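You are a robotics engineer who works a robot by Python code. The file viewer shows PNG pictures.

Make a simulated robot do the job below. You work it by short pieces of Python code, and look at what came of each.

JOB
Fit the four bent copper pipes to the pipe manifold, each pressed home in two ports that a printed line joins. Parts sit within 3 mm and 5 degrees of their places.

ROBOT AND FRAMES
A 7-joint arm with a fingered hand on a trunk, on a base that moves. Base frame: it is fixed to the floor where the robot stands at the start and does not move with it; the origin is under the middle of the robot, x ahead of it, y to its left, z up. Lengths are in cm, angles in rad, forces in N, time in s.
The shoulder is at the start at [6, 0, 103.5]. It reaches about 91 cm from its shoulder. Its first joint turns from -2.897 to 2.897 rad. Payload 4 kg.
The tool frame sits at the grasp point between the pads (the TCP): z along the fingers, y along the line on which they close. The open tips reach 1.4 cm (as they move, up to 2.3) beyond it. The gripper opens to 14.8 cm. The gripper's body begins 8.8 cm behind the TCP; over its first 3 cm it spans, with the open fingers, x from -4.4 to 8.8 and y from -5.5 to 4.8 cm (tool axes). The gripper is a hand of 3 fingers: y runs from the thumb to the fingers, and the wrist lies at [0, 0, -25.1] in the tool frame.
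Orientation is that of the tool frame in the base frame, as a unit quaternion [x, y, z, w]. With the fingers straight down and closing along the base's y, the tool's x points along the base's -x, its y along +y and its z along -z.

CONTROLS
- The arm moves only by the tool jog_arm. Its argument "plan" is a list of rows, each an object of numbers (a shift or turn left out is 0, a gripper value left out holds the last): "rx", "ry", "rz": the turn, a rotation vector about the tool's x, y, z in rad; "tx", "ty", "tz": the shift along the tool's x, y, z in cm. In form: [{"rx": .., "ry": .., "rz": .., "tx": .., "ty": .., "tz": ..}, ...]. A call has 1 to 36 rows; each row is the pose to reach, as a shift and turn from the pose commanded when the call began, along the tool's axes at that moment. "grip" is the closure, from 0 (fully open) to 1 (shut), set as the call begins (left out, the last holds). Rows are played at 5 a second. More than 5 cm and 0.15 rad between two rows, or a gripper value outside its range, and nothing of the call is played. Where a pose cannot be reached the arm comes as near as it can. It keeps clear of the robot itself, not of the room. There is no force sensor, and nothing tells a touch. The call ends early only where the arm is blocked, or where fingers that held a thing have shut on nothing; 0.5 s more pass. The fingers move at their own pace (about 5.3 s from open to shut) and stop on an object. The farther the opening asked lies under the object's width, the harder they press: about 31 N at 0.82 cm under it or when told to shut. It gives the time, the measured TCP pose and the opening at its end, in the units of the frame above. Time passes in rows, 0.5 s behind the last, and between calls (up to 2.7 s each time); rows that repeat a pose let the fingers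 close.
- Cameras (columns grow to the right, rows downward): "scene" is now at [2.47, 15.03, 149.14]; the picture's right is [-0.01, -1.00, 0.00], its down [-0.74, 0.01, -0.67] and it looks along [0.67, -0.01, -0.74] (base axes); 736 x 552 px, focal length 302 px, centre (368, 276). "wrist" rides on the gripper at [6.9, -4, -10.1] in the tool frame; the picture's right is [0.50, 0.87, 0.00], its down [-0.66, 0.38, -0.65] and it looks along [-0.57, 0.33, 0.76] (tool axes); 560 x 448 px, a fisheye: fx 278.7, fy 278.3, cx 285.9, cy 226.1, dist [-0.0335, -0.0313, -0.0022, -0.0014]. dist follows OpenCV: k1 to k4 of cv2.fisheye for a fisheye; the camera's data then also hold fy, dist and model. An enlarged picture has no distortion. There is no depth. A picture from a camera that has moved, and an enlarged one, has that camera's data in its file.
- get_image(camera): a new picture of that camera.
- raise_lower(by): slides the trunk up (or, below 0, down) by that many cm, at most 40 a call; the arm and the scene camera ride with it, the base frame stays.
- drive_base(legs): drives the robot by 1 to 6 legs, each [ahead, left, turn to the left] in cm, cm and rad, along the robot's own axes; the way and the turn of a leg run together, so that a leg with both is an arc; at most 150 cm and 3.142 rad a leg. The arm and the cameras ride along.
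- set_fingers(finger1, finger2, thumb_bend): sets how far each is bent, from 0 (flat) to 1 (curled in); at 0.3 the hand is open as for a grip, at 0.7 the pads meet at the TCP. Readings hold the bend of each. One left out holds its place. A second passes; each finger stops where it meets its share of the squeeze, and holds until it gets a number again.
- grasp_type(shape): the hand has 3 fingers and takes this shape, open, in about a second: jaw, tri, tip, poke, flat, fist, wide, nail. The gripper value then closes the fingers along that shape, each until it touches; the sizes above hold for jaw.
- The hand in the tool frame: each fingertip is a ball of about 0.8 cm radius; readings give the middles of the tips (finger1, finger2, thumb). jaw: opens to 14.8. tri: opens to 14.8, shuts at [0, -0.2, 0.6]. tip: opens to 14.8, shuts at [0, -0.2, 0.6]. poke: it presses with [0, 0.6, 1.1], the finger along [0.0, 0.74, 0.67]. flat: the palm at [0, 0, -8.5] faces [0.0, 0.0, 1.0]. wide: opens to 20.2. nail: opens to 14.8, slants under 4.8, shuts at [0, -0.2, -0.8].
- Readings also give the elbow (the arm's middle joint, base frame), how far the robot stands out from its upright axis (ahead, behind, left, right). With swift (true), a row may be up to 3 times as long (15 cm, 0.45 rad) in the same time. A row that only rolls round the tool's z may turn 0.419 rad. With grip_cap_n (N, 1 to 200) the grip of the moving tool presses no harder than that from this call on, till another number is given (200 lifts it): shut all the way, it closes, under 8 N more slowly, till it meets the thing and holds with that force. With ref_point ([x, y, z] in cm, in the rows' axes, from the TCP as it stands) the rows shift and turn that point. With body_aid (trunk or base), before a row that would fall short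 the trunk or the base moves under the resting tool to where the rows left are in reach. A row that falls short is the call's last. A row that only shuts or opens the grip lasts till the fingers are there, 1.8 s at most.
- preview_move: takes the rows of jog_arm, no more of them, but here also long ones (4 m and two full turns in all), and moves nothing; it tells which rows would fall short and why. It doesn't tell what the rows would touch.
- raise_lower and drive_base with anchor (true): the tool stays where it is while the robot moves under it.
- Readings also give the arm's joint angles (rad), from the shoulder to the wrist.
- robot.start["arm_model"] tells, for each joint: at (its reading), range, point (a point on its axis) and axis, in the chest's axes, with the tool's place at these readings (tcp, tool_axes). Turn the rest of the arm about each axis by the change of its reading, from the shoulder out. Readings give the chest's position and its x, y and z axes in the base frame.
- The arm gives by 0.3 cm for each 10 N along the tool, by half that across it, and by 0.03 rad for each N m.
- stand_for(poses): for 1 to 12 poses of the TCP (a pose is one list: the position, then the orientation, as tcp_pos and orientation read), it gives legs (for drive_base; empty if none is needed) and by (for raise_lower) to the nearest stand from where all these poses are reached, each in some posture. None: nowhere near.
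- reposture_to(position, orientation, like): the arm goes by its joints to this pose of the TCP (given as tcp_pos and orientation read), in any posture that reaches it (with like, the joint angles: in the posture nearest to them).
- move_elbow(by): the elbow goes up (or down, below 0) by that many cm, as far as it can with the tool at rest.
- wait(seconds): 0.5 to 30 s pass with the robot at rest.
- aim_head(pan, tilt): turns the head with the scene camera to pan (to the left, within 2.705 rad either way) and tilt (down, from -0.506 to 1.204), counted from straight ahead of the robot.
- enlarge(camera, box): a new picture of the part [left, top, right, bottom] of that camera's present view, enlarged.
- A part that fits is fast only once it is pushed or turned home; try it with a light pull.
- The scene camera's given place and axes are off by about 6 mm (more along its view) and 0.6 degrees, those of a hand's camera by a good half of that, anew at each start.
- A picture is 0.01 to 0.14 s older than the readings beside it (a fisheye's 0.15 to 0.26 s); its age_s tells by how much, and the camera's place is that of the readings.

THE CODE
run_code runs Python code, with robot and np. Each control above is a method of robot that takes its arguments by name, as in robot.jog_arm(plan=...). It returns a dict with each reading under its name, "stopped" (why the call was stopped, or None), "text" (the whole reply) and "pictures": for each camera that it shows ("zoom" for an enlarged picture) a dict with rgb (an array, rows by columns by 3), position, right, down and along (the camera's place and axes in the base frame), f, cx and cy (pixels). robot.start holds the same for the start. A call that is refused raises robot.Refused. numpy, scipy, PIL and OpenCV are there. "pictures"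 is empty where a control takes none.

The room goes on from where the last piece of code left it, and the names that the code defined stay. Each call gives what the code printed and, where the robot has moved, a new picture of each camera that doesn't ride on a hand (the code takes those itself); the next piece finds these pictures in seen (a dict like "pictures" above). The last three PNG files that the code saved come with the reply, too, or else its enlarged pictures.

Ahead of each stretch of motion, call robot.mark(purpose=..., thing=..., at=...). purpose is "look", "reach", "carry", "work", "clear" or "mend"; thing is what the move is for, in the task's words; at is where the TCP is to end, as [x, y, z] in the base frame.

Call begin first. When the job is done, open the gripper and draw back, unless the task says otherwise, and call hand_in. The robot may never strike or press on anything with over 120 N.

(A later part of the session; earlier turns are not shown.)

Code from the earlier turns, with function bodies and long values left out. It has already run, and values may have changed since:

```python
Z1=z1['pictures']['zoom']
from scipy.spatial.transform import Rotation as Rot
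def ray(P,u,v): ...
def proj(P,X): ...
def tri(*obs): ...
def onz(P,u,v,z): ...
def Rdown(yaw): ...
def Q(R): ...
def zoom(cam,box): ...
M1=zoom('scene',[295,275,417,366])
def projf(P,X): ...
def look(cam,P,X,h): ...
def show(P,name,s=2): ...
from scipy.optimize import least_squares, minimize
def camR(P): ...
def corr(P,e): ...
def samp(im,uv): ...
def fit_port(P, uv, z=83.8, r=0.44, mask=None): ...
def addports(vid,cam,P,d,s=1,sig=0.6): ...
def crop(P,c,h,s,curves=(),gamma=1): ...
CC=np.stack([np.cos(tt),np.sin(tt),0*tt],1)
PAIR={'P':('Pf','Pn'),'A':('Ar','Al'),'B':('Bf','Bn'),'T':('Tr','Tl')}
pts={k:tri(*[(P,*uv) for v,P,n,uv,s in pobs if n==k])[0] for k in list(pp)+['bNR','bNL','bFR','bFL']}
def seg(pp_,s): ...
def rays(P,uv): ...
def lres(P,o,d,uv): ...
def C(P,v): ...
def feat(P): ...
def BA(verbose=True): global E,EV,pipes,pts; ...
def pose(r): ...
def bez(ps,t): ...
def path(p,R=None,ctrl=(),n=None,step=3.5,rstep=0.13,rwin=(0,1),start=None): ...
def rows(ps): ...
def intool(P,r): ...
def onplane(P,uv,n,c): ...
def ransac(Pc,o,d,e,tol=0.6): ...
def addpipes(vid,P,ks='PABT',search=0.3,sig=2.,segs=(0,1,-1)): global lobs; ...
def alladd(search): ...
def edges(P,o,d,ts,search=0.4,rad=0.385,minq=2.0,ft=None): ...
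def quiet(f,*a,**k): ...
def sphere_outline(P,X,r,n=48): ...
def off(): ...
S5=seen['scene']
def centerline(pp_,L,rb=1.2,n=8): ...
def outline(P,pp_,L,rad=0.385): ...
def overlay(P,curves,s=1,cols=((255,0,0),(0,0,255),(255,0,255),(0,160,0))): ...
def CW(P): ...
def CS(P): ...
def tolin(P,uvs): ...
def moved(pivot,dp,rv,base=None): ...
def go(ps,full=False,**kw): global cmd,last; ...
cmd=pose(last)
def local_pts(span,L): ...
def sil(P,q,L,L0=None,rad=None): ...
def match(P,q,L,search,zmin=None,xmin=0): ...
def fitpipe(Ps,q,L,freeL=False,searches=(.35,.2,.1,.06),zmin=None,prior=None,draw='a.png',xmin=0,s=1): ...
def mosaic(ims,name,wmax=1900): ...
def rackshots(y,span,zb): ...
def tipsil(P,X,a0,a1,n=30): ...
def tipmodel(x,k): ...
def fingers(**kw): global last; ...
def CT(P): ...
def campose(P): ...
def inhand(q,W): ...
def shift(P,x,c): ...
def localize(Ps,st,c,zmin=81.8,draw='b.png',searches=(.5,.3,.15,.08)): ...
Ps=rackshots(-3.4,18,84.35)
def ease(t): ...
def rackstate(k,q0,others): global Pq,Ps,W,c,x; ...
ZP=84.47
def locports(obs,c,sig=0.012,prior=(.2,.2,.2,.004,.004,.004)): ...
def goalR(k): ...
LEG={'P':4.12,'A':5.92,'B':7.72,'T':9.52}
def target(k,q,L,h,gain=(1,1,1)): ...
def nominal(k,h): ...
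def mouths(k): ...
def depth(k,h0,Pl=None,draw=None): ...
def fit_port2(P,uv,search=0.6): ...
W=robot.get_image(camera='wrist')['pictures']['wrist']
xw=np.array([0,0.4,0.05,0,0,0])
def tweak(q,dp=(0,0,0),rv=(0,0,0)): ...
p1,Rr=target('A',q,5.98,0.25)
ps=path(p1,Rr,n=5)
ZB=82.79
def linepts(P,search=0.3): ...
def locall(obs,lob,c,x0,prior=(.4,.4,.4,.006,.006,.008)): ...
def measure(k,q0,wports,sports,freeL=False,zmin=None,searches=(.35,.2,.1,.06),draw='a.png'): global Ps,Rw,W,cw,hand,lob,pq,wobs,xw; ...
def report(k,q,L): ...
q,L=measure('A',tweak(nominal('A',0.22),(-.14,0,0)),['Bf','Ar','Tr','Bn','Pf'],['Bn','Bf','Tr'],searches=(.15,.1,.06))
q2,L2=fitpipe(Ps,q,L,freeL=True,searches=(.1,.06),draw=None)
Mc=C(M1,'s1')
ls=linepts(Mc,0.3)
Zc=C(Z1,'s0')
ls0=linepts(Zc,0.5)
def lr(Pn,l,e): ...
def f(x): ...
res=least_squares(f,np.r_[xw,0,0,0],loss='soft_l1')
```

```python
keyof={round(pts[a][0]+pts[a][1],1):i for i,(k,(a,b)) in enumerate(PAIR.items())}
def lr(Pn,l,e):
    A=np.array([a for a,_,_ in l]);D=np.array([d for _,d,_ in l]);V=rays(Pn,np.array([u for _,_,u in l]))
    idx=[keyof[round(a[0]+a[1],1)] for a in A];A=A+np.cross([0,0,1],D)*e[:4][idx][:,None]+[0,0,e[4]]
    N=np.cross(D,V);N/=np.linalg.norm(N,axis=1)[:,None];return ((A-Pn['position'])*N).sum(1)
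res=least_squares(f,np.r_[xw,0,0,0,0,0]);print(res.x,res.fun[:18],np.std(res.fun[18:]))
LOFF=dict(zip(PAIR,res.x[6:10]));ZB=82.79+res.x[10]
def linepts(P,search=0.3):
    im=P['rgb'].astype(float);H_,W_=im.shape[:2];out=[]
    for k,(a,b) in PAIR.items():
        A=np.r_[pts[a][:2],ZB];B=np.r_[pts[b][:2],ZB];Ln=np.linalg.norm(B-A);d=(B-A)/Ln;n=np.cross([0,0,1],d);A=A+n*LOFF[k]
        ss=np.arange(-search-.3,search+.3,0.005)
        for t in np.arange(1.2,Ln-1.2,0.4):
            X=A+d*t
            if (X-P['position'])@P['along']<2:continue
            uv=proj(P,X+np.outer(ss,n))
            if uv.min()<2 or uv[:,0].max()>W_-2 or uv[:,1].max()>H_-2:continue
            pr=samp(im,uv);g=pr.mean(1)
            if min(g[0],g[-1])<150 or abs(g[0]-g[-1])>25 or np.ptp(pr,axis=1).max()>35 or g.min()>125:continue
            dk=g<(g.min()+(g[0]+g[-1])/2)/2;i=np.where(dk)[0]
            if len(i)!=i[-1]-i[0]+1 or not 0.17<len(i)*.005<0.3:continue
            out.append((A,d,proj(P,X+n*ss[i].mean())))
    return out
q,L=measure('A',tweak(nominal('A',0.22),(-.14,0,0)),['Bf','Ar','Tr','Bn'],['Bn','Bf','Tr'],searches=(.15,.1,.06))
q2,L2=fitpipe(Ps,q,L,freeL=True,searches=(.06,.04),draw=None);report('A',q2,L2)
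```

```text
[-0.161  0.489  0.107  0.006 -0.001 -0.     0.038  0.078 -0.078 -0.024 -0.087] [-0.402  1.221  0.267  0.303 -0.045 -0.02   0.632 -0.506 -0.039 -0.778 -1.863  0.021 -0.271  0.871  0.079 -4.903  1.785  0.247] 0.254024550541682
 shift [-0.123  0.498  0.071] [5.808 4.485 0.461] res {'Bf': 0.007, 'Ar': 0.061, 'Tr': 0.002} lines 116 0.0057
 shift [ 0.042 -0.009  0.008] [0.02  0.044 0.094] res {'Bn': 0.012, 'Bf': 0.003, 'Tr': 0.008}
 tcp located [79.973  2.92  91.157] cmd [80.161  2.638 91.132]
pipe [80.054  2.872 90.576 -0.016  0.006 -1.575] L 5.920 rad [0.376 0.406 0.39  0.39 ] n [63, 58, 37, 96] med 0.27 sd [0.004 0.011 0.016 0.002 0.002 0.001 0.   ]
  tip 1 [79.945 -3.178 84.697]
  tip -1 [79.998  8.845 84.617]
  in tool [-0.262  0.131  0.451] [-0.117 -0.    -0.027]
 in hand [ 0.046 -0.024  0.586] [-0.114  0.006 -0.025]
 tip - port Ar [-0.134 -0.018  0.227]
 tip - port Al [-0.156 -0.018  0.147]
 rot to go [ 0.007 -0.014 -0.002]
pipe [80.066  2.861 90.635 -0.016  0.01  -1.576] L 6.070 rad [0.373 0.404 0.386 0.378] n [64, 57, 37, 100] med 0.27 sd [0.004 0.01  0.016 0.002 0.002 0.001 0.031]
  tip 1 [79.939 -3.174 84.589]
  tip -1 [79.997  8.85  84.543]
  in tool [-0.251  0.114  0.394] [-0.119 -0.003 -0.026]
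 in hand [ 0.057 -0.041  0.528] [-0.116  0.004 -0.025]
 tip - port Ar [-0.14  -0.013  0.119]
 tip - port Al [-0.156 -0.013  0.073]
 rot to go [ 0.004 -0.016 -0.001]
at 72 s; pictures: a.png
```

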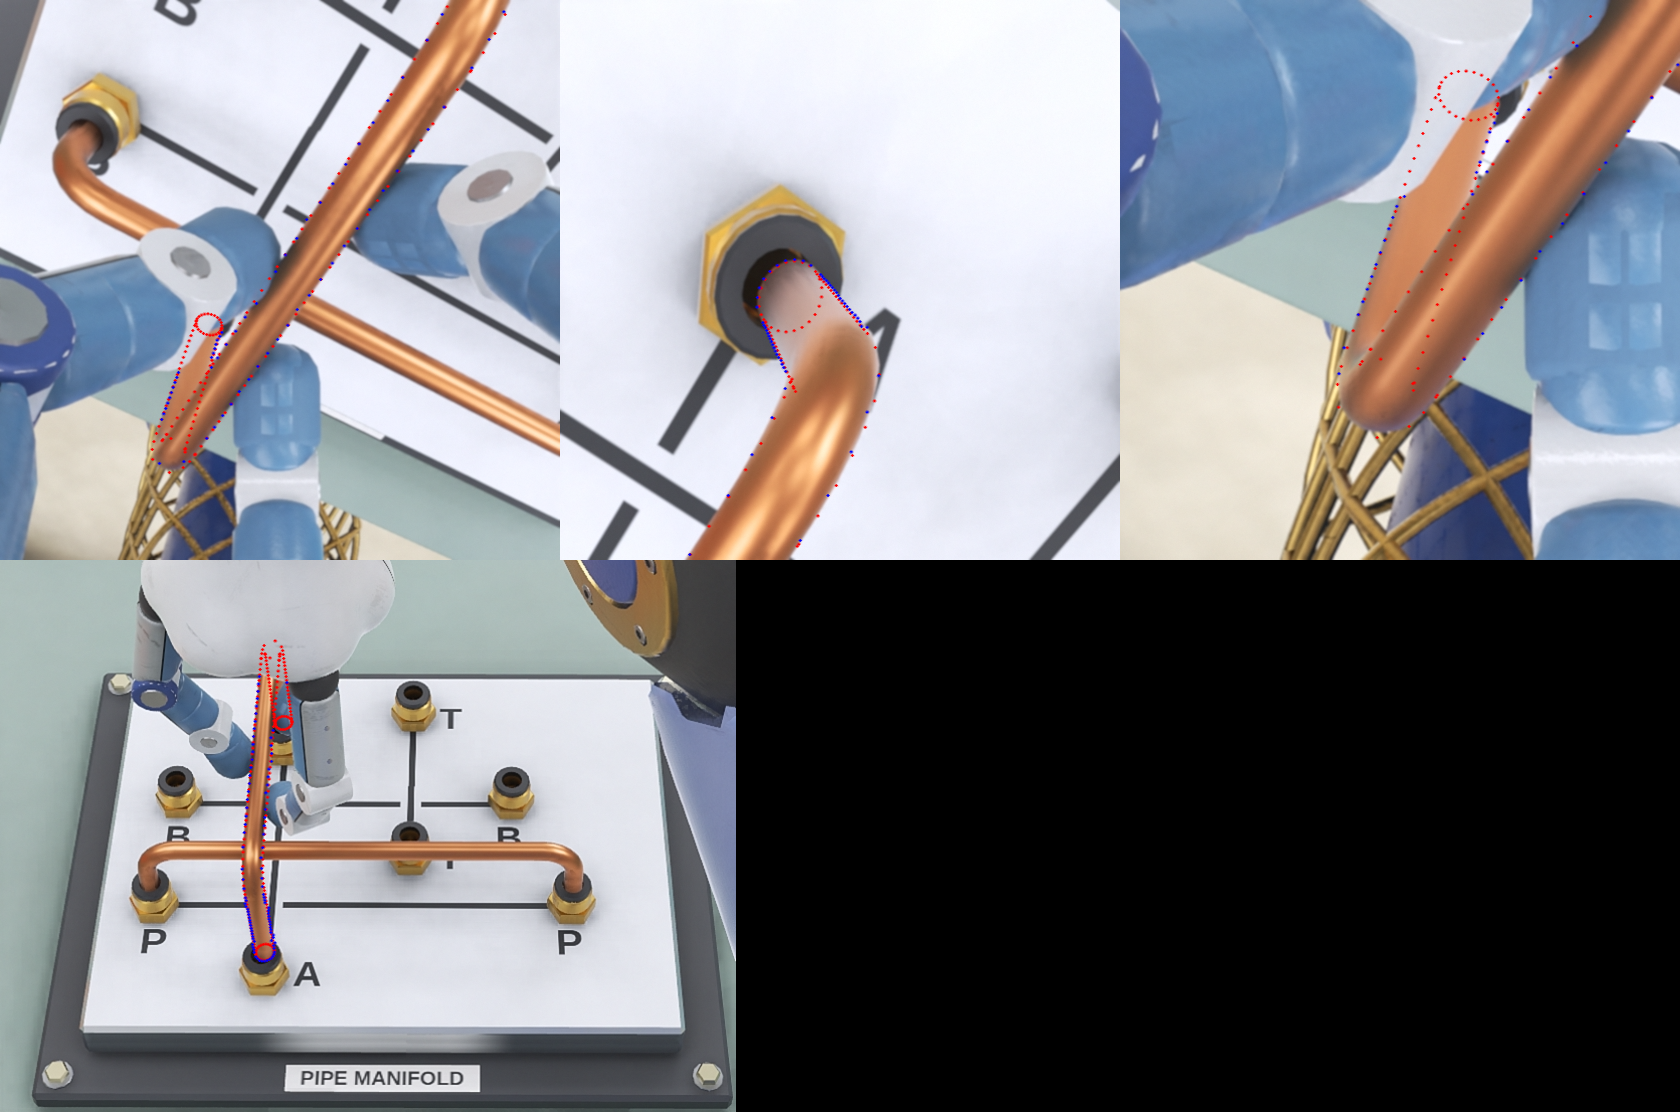

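```python
b=cmd[0].copy()
ps=[(b+[0.13,0.02,0],cmd[1]),(b+[0.145,0.025,-0.06],cmd[1]),(b+[0.145,0.025,-0.24],cmd[1]),(b+[0.145,0.025,-0.33],cmd[1])]
r=go(ps+ps[-1:])
q,L=measure('A',nominal('A',-0.12),['Bf','Ar','Tr'],['Bn','Bf','Tr'],zmin=ZP+0.1,searches=(.2,.1,.06))
mouths('A')
```

```text
t 72.6 tcp [80.46  2.64 90.84] err [ 0.154 -0.023  0.038] rot err [-0.003  0.005  0.002] gap 1.44 [[2.16, 1.0, 0.45], [-2.18, 1.12, 0.49], [-0.01, -1.01, 0.75]] [0.62, 0.62, 0.7]
 shift [-0.097  0.453  0.069] [5.755 4.952 0.44 ] res {'Bf': 0.008, 'Ar': 0.06, 'Tr': 0.004} lines 114 0.0057
 shift [ 0.039 -0.008  0.009] [0.02  0.046 0.099] res {'Bn': 0.013, 'Bf': 0.003, 'Tr': 0.008}
 tcp located [80.159  2.966 90.889] cmd [80.306  2.663 90.802]
pipe [80.249  2.921 90.356 -0.02   0.009 -1.575] L 5.920 rad [0.376 0.409 0.391 0.368] n [64, 47, 39, 87] med 0.3 sd [0.003 0.011 0.016 0.002 0.004 0.001 0.   ]
  tip 1 [80.115 -3.131 84.478]
  tip -1 [80.165  8.893 84.396]
  in tool [-0.277  0.268  0.457] [-0.122  0.    -0.027]
 in hand [ 0.044 -0.038  0.539] [-0.118  0.007 -0.025]
 tip - port Ar [0.036 0.029 0.007]
 tip - port Al [ 0.011  0.029 -0.074]
 rot to go [ 0.007 -0.018 -0.002]
at 73 s; pictures: scene, a.png, b.png
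```

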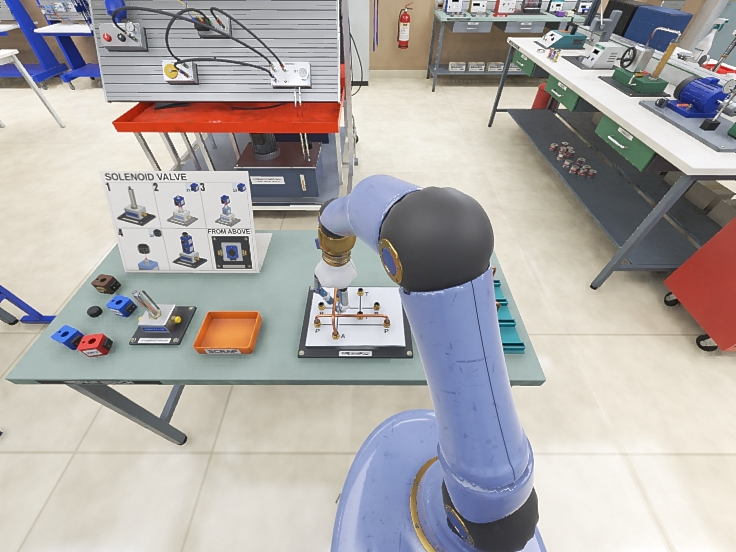

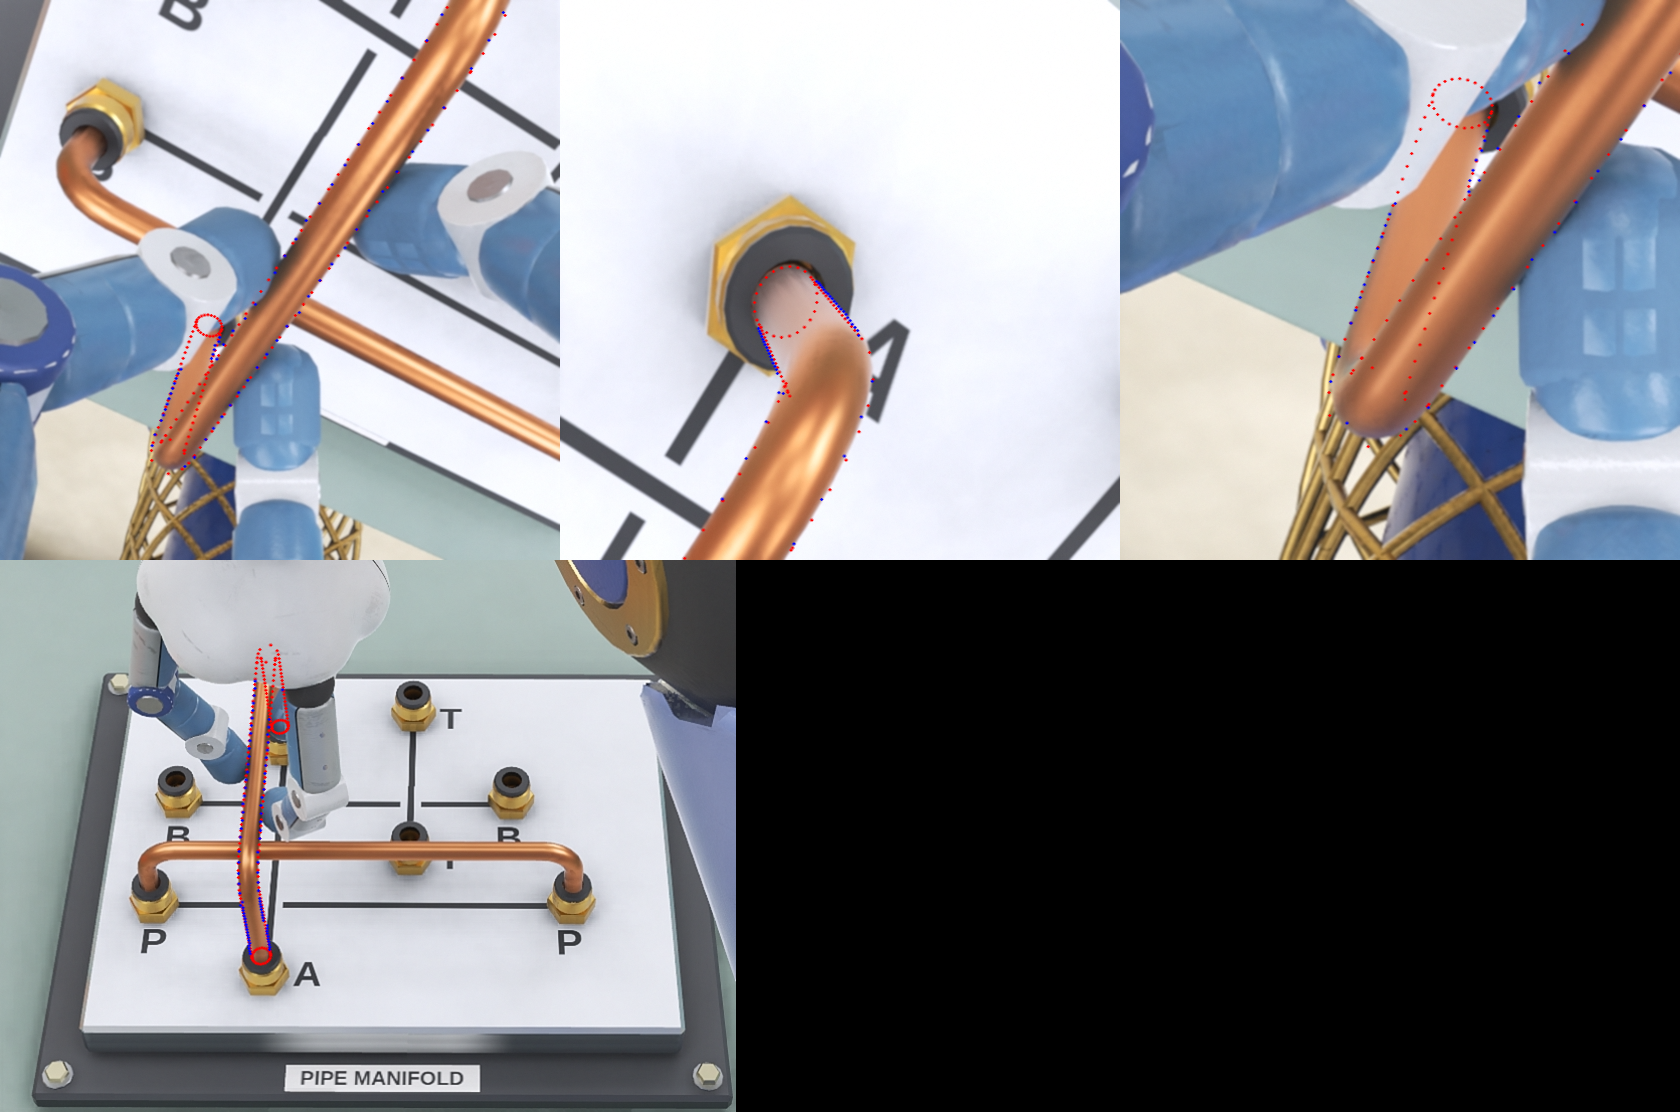

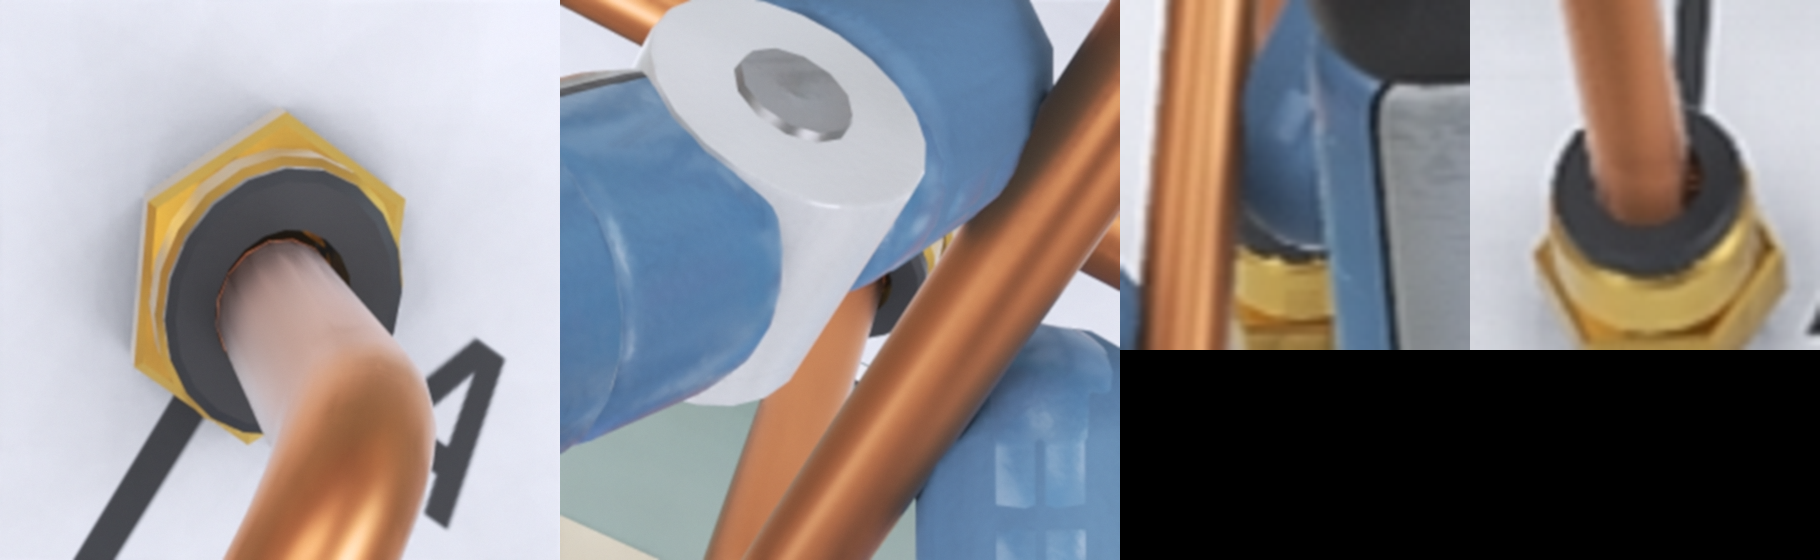

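```python
b=cmd[0].copy();Tb=Ps[0]
ps=[(b+[-0.05,-0.03,-0.03],cmd[1]),(b+[-0.05,-0.03,-0.2],cmd[1]),(b+[-0.06,-0.03,-0.48],cmd[1]),(b+[-0.07,-0.03,-0.6],cmd[1])]
r=go(ps)
Tc=zoom('wrist',[190,110,380,300]);H=look('scene',S5,[76,3,86],61)
mosaic([Tc['rgb'],Tb['rgb']//2+Tc['rgb']//2,H['rgb']],'a.png');depth('A',-0.6);
```

```text
t 73.9 tcp [80.29  2.65 90.15] err [ 0.054  0.017 -0.052] rot err [-0.003  0.005  0.002] gap 1.44 [[2.16, 1.0, 0.45], [-2.18, 1.12, 0.49], [-0.01, -1.01, 0.75]] [0.62, 0.62, 0.7]
depth A [0.442, 0.701] [80.116  2.792 89.817 -0.017 -0.017 -1.577]
at 74 s; pictures: scene, a.png
```

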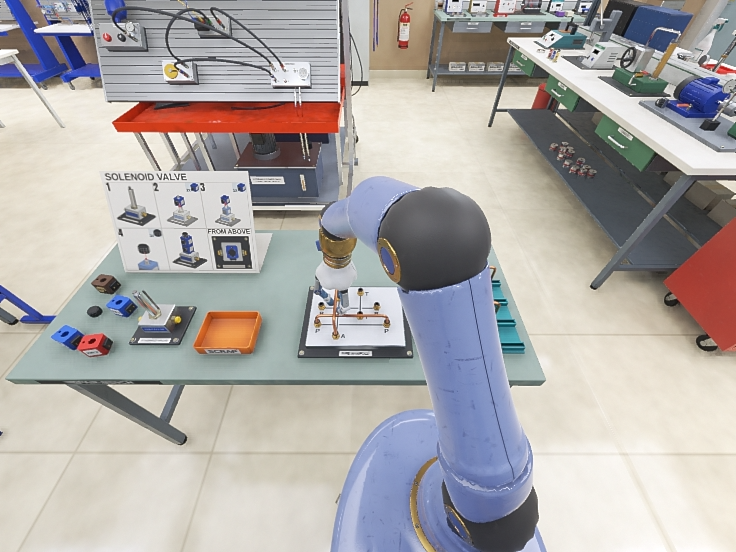

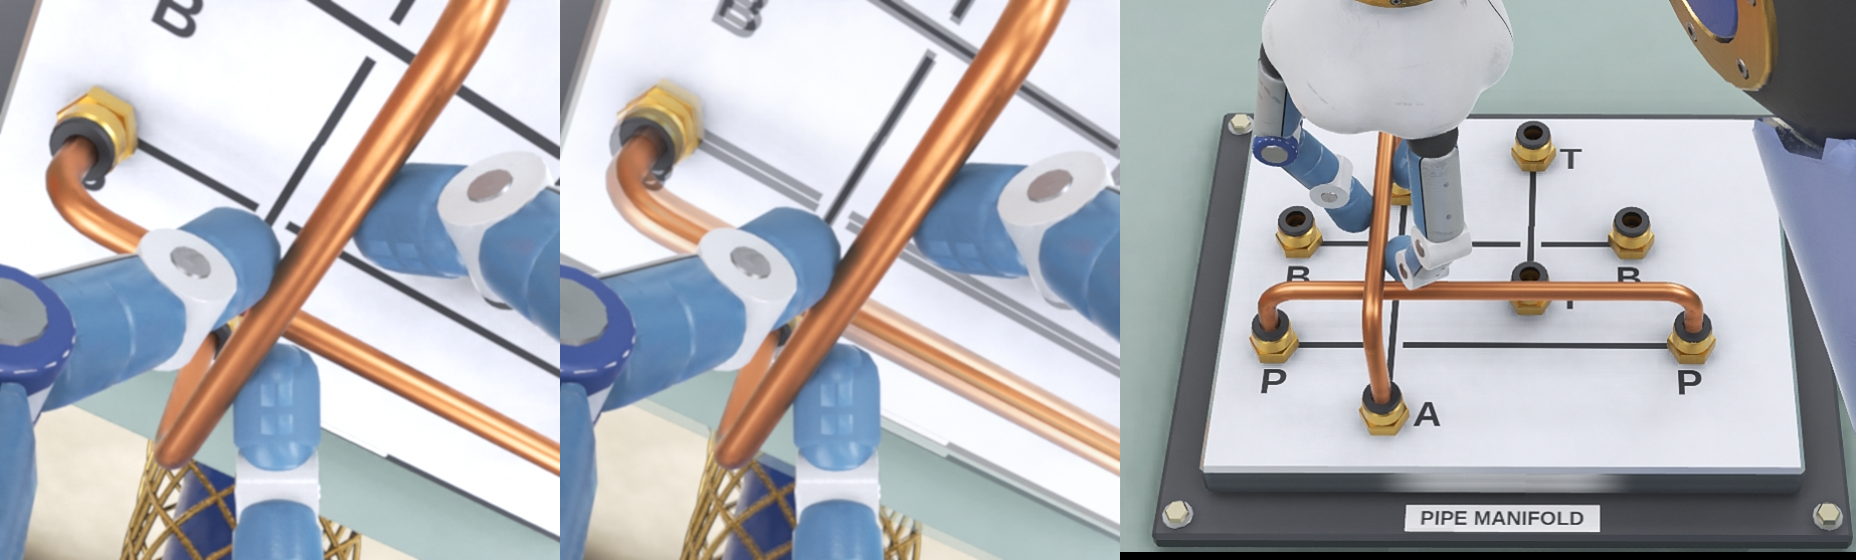

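```python
r=go(path(cmd[0]+[-0.02,0,-0.85],n=4))
Tc=zoom('wrist',[190,110,380,300]);mosaic([Tc['rgb'],Tb['rgb']//2+Tc['rgb']//2],'b.png')
robot.mark(purpose='work',thing='press the 12 cm pipe home in the A ports',at=[80.05,2.55,89.9])
fingers(finger1=0.59,finger2=0.59,thumb_bend=0.65)
ps=path(np.array([80.02,2.56,90.7]),Rdown(-np.pi/2-0.006),ctrl=[cmd[0]+[0,0,1.3]],n=4)
r=go(ps,grip_cap_n=200)
fingers(finger1=0.70,finger2=0.70,thumb_bend=0.70)
q,L=measure('A',nominal('A',-1.53),['Bf','Tr','Bn'],['Bn','Bf','Tr'],zmin=ZP+0.1,searches=(.2,.1,.06))
```

```text
t 74.9 tcp [80.23  2.43 89.45] err [ 0.014 -0.203  0.098] rot err [-0.003  0.005  0.002] gap 1.44 [[2.16, 1.0, 0.45], [-2.07, 1.03, 0.46], [-0.01, -1.01, 0.75]] [0.62, 0.62, 0.7]
t 75.9 None tcp [80.2, 2.44, 89.45] gap 2.48 [[2.52, 1.34, 0.53], [-2.48, 1.32, 0.48], [-0.03, -1.73, 0.6]] [0.59, 0.59, 0.65] fingers
t 77.1 tcp [80.07  2.53 90.69] err [ 0.05 -0.03 -0.01] rot err [-0.    -0.    -0.002] gap 2.48 [[2.37, 1.38, 0.57], [-2.48, 1.32, 0.48], [-0.03, -1.73, 0.6]] [0.59, 0.59, 0.65]
t 78.3 None tcp [80.04, 2.54, 90.74] gap 0.01 [[0.61, 0.42, 0.62], [-0.74, 0.35, 0.78], [-0.01, -0.9, 0.68]] [0.7, 0.7, 0.7] fingers
 shift [-0.06   0.354 -0.035] [5.674 4.243 1.103] res {'Bf': 0.011, 'Tr': 0.004, 'Bn': 0.007} lines 108 0.006
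 shift [ 0.03  -0.007  0.011] [0.016 0.043 0.092] res {'Bn': 0.011, 'Bf': 0.003, 'Tr': 0.007}
 tcp located [79.919  2.794 90.698] cmd [80.02  2.56 90.7 ]
pipe [80.236  3.029 88.972 -0.049 -0.014 -1.583] L 5.920 rad [0.376 0.416 0.386 0.404] n [18, 26, 7, 41] med 0.41 sd [0.008 0.022 0.028 0.006 0.006 0.002 0.   ]
  tip 1 [80.026 -3.213 83.3  ]
  tip -1 [80.174  8.8   82.817]
  in tool [-0.491 -0.192  1.768] [-0.023  0.04   0.004]
 in hand [-0.23  -0.321  1.726] [-0.019  0.045  0.004]
 tip - port Ar [-0.053 -0.053 -1.171]
 tip - port Al [ 0.02  -0.063 -1.653]
 rot to go [ 0.04  -0.023  0.007]
at 78 s; pictures: scene, b.png, a.png
```

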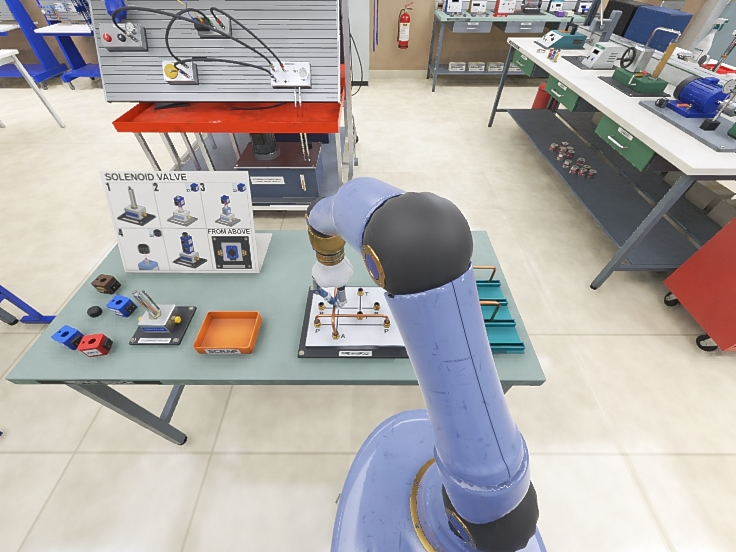

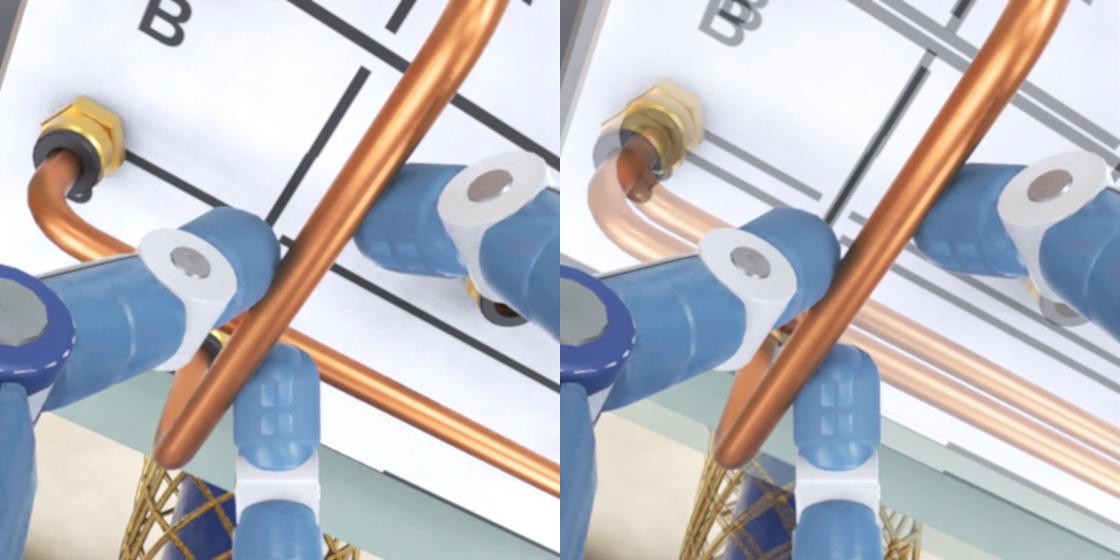

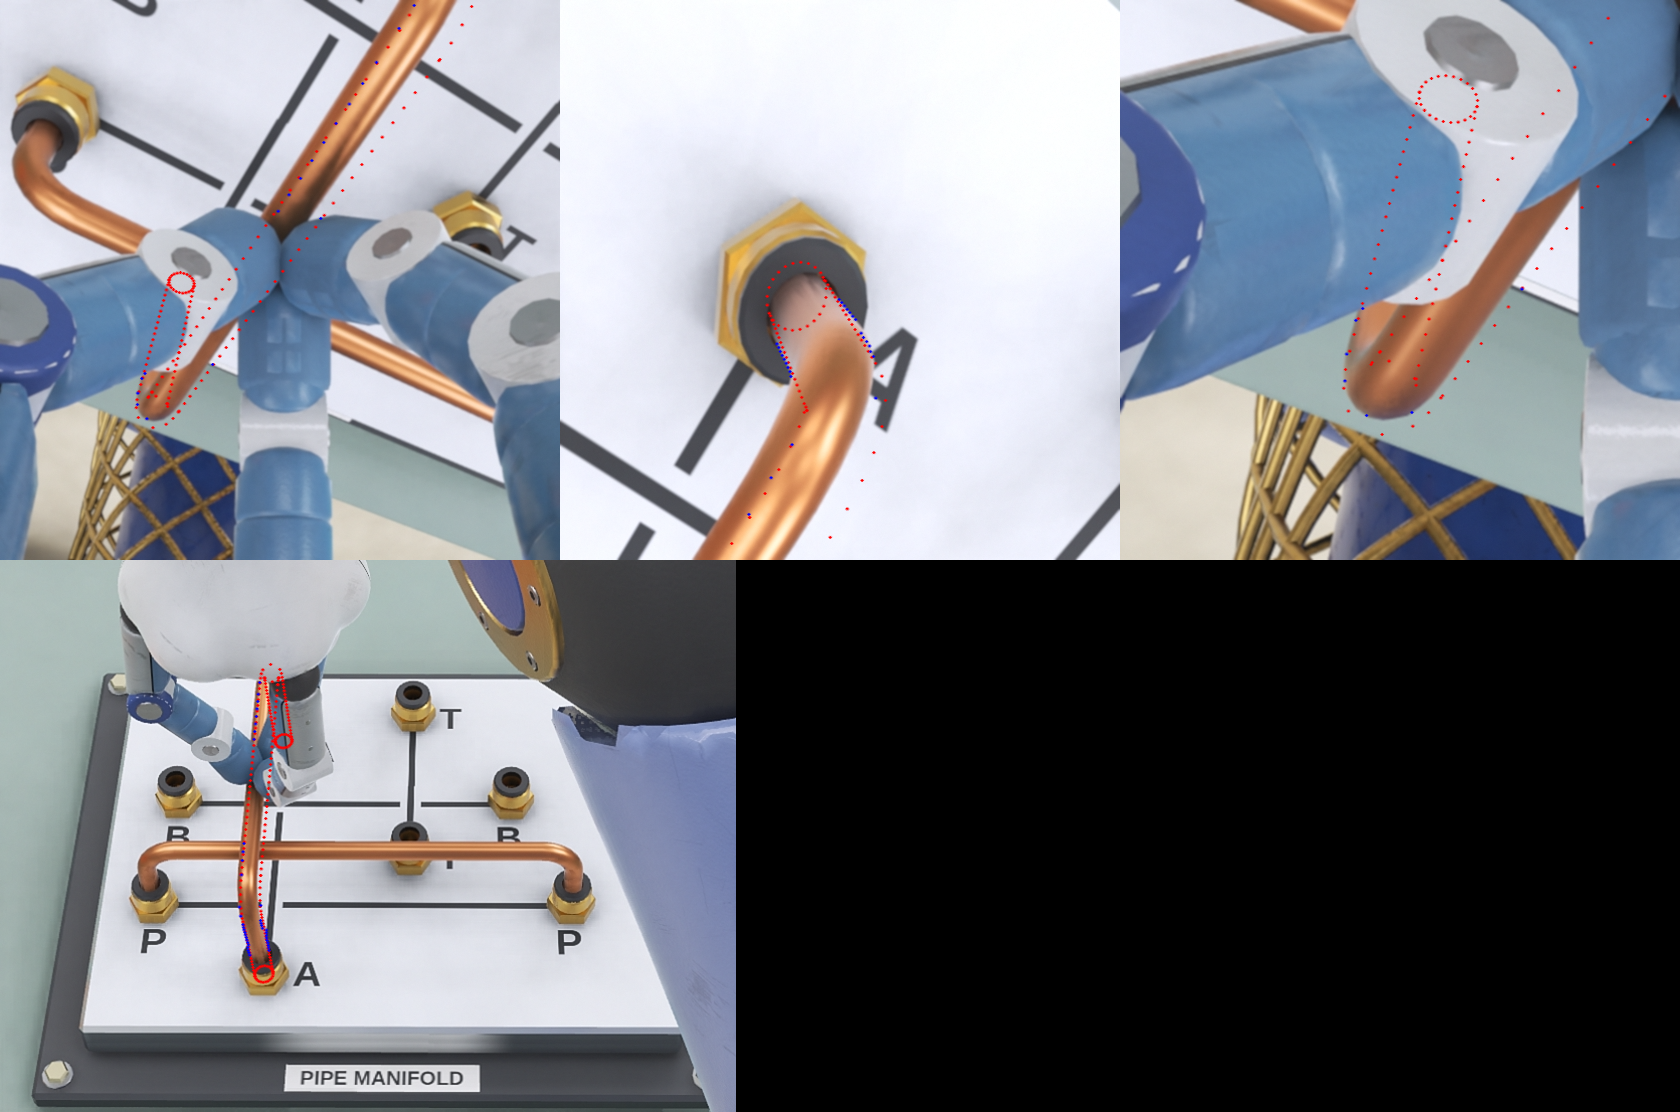

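```python
def leaned(k,h,a):
    qn=nominal(k,h);ax=goalR(k)[:,0];pv=qn[:3]-[0,0,LEG[k]+h/2];D=Rot.from_rotvec(ax*a)
    return tweak(qn,pv+D.apply(qn[:3]-pv)-qn[:3],ax*a)
q,L=fitpipe(Ps,leaned('A',-1.53,-0.045),LEG['A'],zmin=ZP+.1,searches=(.15,.1,.06));report('A',q,L)
```

```text
pipe [80.393  2.862 88.931 -0.044  0.042 -1.577] L 5.920 rad [0.372 0.407 0.386 0.376] n [34, 34, 13, 62] med 0.19 sd [0.005 0.012 0.017 0.004 0.005 0.001 0.   ]
  tip 1 [80.027 -3.158 83.031]
  tip -1 [80.11   8.865 83.009]
  in tool [-0.325 -0.35   1.809] [-0.055  0.002 -0.002]
 in hand [-0.064 -0.48   1.766] [-0.051  0.007 -0.002]
 tip - port Ar [-0.052  0.002 -1.439]
 tip - port Al [-0.044  0.002 -1.461]
 rot to go [ 0.002 -0.055  0.001]
at 78 s; pictures: a.png
```

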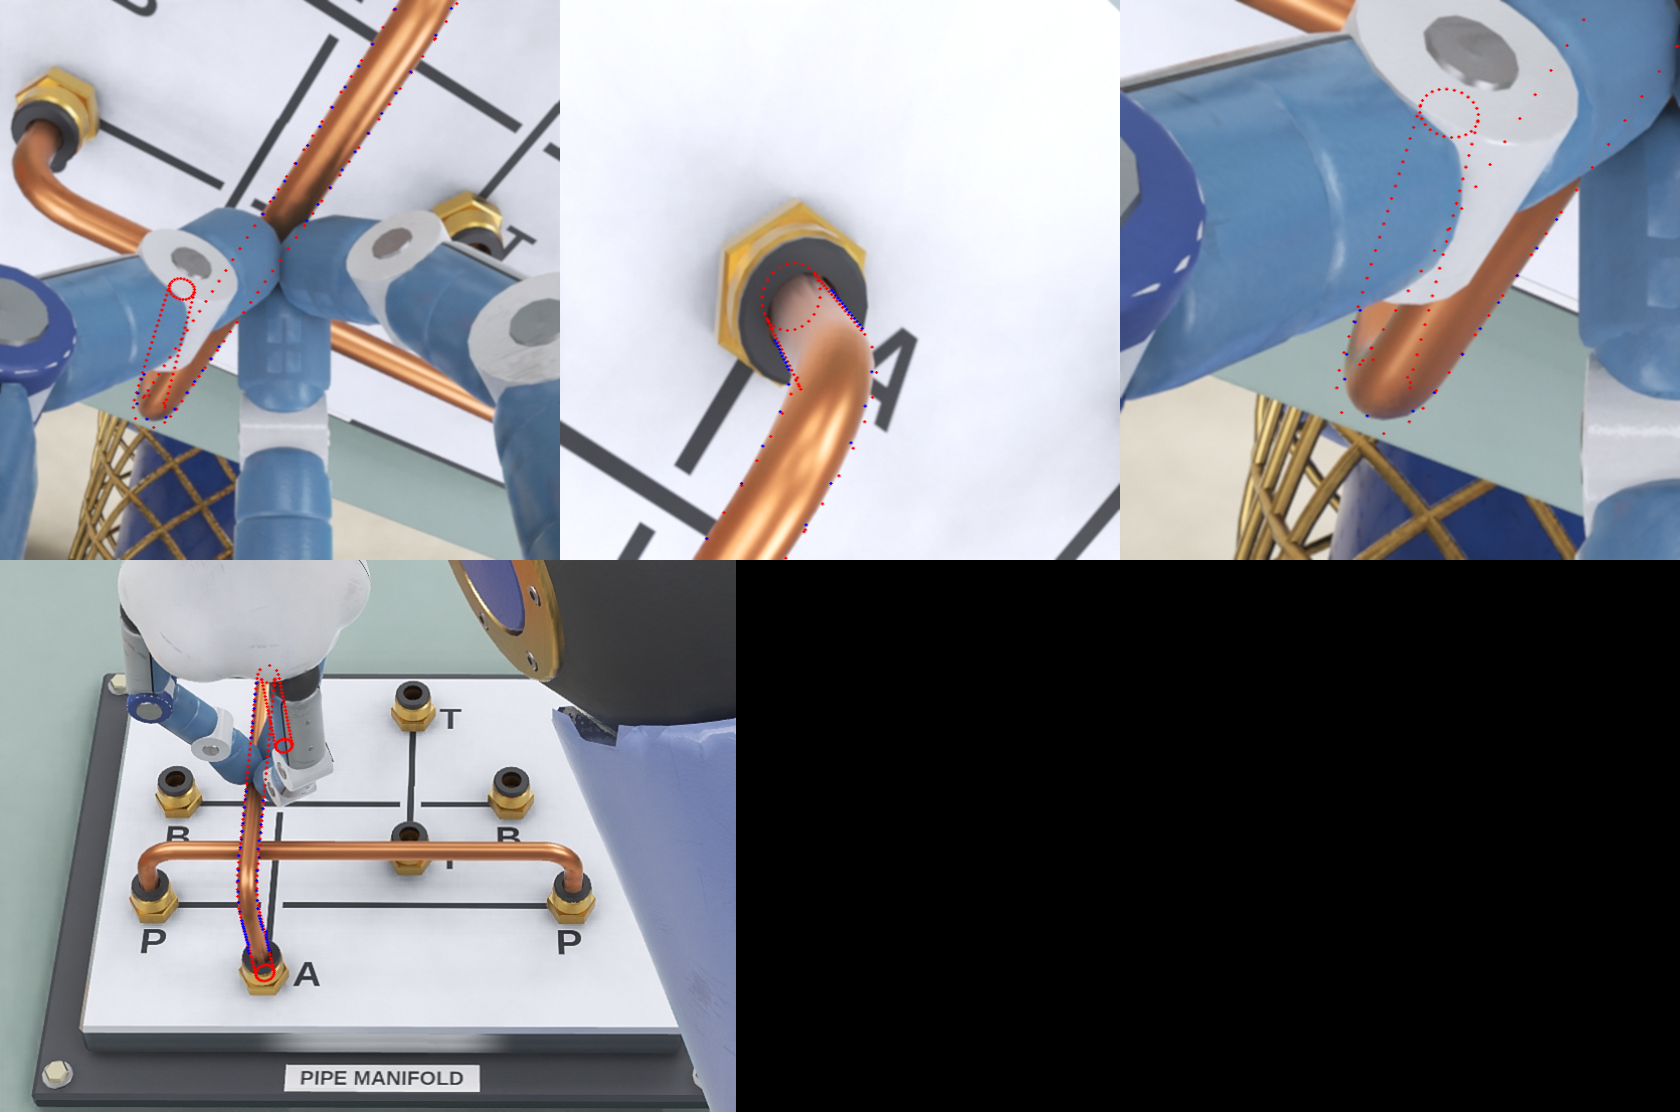

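```python
b=cmd[0].copy()
ps=[(b+d_,cmd[1]) for d_ in ([0.15,0.03,-0.1],[0.12,0.05,-0.25],[-0.02,0.05,-0.38],[-0.05,0.05,-0.7],[-0.05,0.05,-1.05],[-0.05,0.05,-1.22])]
r=go(ps+ps[-1:])
q,L=measure('A',nominal('A',-1.65),['Bf','Tr','Bn'],['Bn','Bf','Tr'],zmin=ZP+0.1,searches=(.2,.1,.06))
```

```text
t 80.2 tcp [79.8   2.47 90.39] err [-0.17 -0.14  0.91] rot err [-0.003 -0.006 -0.005] gap 0.01 [[0.72, 0.42, 0.59], [-0.67, 0.4, 0.64], [0.0, -0.99, 0.58]] [0.7, 0.7, 0.71]
 shift [0.062 0.382 0.047] [4.995 3.206 1.039] res {'Bf': 0.009, 'Tr': 0.012, 'Bn': 0.007} lines 106 0.0062
 shift [-0.051  0.005  0.02 ] [ 0.001 -0.02  -0.051] res {'Bn': 0.01, 'Bf': 0.012, 'Tr': 0.004}
 tcp located [79.82   2.857 90.372] cmd [79.97  2.61 89.48]
pipe [80.11   2.849 88.683 -0.004  0.011 -1.578] L 5.920 rad [0.381 0.411 0.393 0.381] n [33, 31, 12, 58] med 0.24 sd [0.005 0.013 0.02  0.004 0.005 0.001 0.   ]
  tip 1 [80.013 -3.137 82.737]
  tip -1 [80.1    8.886 82.788]
  in tool [-0.387 -0.296  1.708] [-0.015 -0.007 -0.004]
 in hand [ 0.002 -0.288  1.69 ] [-0.011 -0.006 -0.003]
 tip - port Ar [-0.066  0.023 -1.733]
 tip - port Al [-0.053  0.023 -1.682]
 rot to go [-0.004 -0.009  0.001]
at 80 s; pictures: scene, a.png
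```

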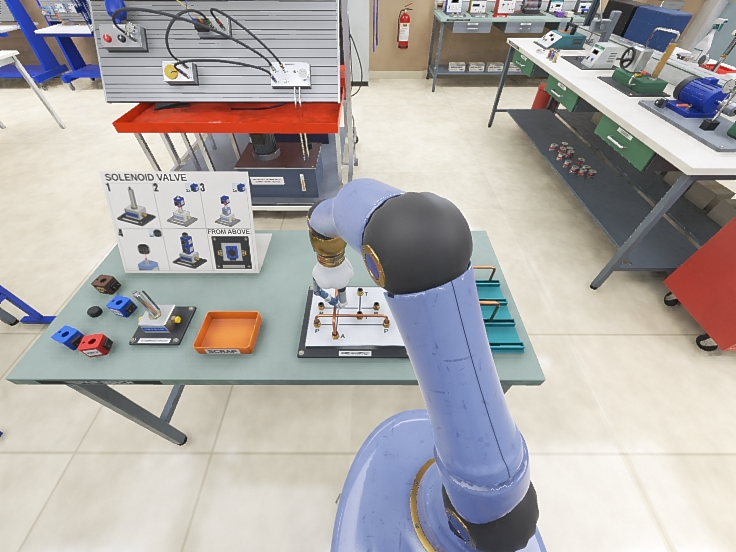

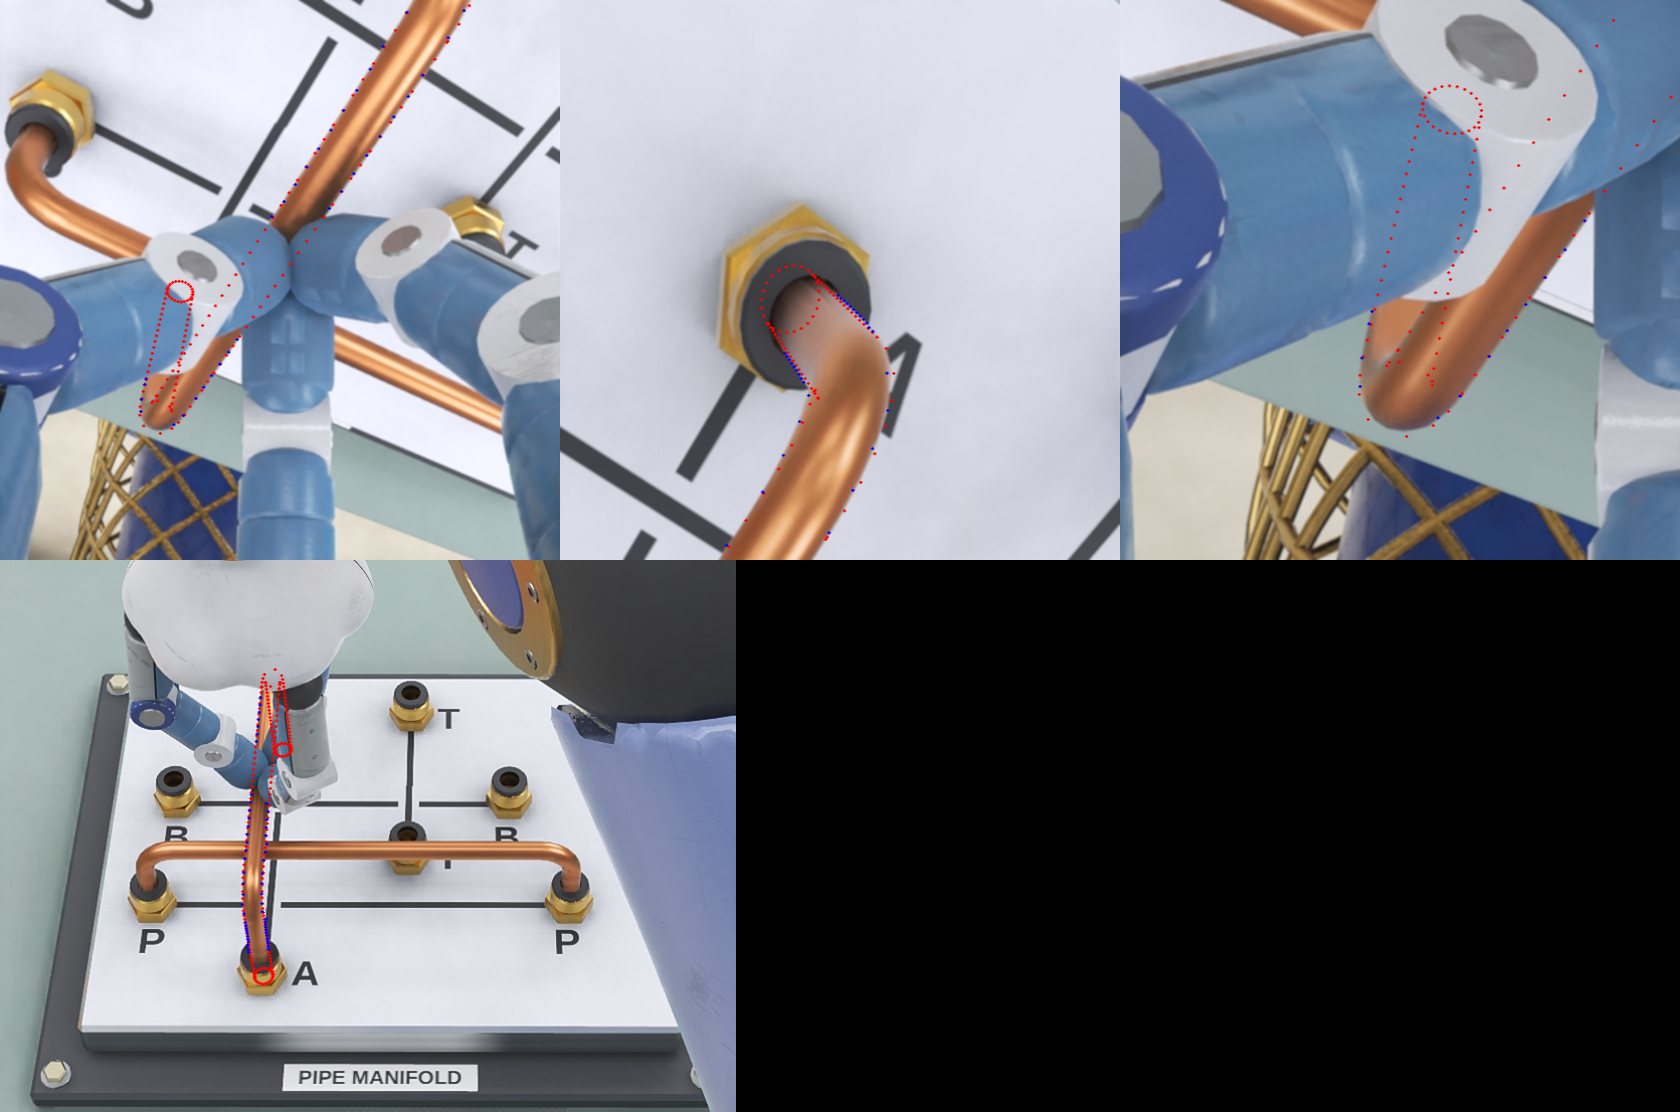

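```python
def pulltest(k,dxy):
    b=cmd[0].copy();d=np.r_[dxy,0]
    robot.mark(purpose='work',thing='light pull on the pipe in the %s ports'%k,at=[float(round(v,1)) for v in b+d+[0,0,.3]])
    go([(b+d*f_+[0,0,z_],cmd[1]) for f_,z_ in ((0,.5),(0,.8),(.3,.8),(.7,.55),(1,.15),(1,0))],grip=0.81,grip_cap_n=8)
    go([cmd]*2+[(cmd[0]+[0,0,0.002],cmd[1])],grip=1.0)
    Ta=zoom('wrist',[190,110,380,300]);z0=campose(Ta)[0]
    ps=path(cmd[0]+[0,0,0.3],n=2);go(ps+ps[-1:])
    Te=zoom('wrist',[190,110,380,300]);print('hand rose',campose(Te)[0]-z0)
    mosaic([Ta['rgb'],Te['rgb'],(Ta['rgb']//2+Te['rgb']//2)],'b.png')
pulltest('A',[-0.07,0])
q,L=measure('A',nominal('A',-1.6),['Bf','Tr','Bn'],['Bn','Bf','Tr'],zmin=ZP+0.1,searches=(.2,.1,.06))
```

```text
t 81.7 tcp [79.9   2.58 89.55] err [ 0.   -0.03  0.07] rot err [ 0.001  0.001 -0.005] gap 2.87 [[1.99, 1.11, 0.68], [-1.89, 1.15, 0.57], [0.04, -2.19, 0.62]] [0.62, 0.62, 0.62]
t 84.6 tcp [79.85  2.58 89.52] err [-0.05  -0.03   0.038] rot err [ 0.001  0.001 -0.005] gap 0.81 [[0.61, 0.62, 0.51], [-0.8, 0.61, 0.32], [-0.01, -1.29, 0.6]] [0.7, 0.69, 0.67]
t 85.7 tcp [79.79  2.57 89.59] err [-0.11  -0.04  -0.192] rot err [ 0.001  0.004 -0.005] gap 0.79 [[0.61, 0.62, 0.51], [-0.8, 0.61, 0.32], [-0.01, -1.29, 0.6]] [0.7, 0.7, 0.67]
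hand rose [-0.092  0.076  0.261]
 shift [-0.049  0.414  0.002] [4.168 2.088 1.051] res {'Bf': 0.01, 'Tr': 0.008, 'Bn': 0.008} lines 103 0.006
 shift [ 0.042 -0.028  0.011] [0.021 0.042 0.084] res {'Bn': 0.013, 'Bf': 0.002, 'Tr': 0.008}
 tcp located [79.724  2.906 89.59 ] cmd [79.9    2.61  89.782]
pipe [80.104  2.851 88.688  0.     0.004 -1.578] L 5.920 rad [0.38  0.409 0.393 0.384] n [54, 31, 30, 63] med 0.22 sd [0.005 0.011 0.018 0.003 0.006 0.001 0.   ]
  tip 1 [80.046 -3.144 82.75 ]
  tip -1 [80.132  8.879 82.785]
  in tool [-0.283 -0.315  0.901] [ 0.002 -0.001 -0.004]
 in hand [ 0.056 -0.385  0.9  ] [ 0.001  0.001 -0.002]
 tip - port Ar [-0.033  0.016 -1.72 ]
 tip - port Al [-0.021  0.016 -1.685]
 rot to go [-0.003 -0.003  0.001]
at 86 s; pictures: scene, b.png, a.png
```

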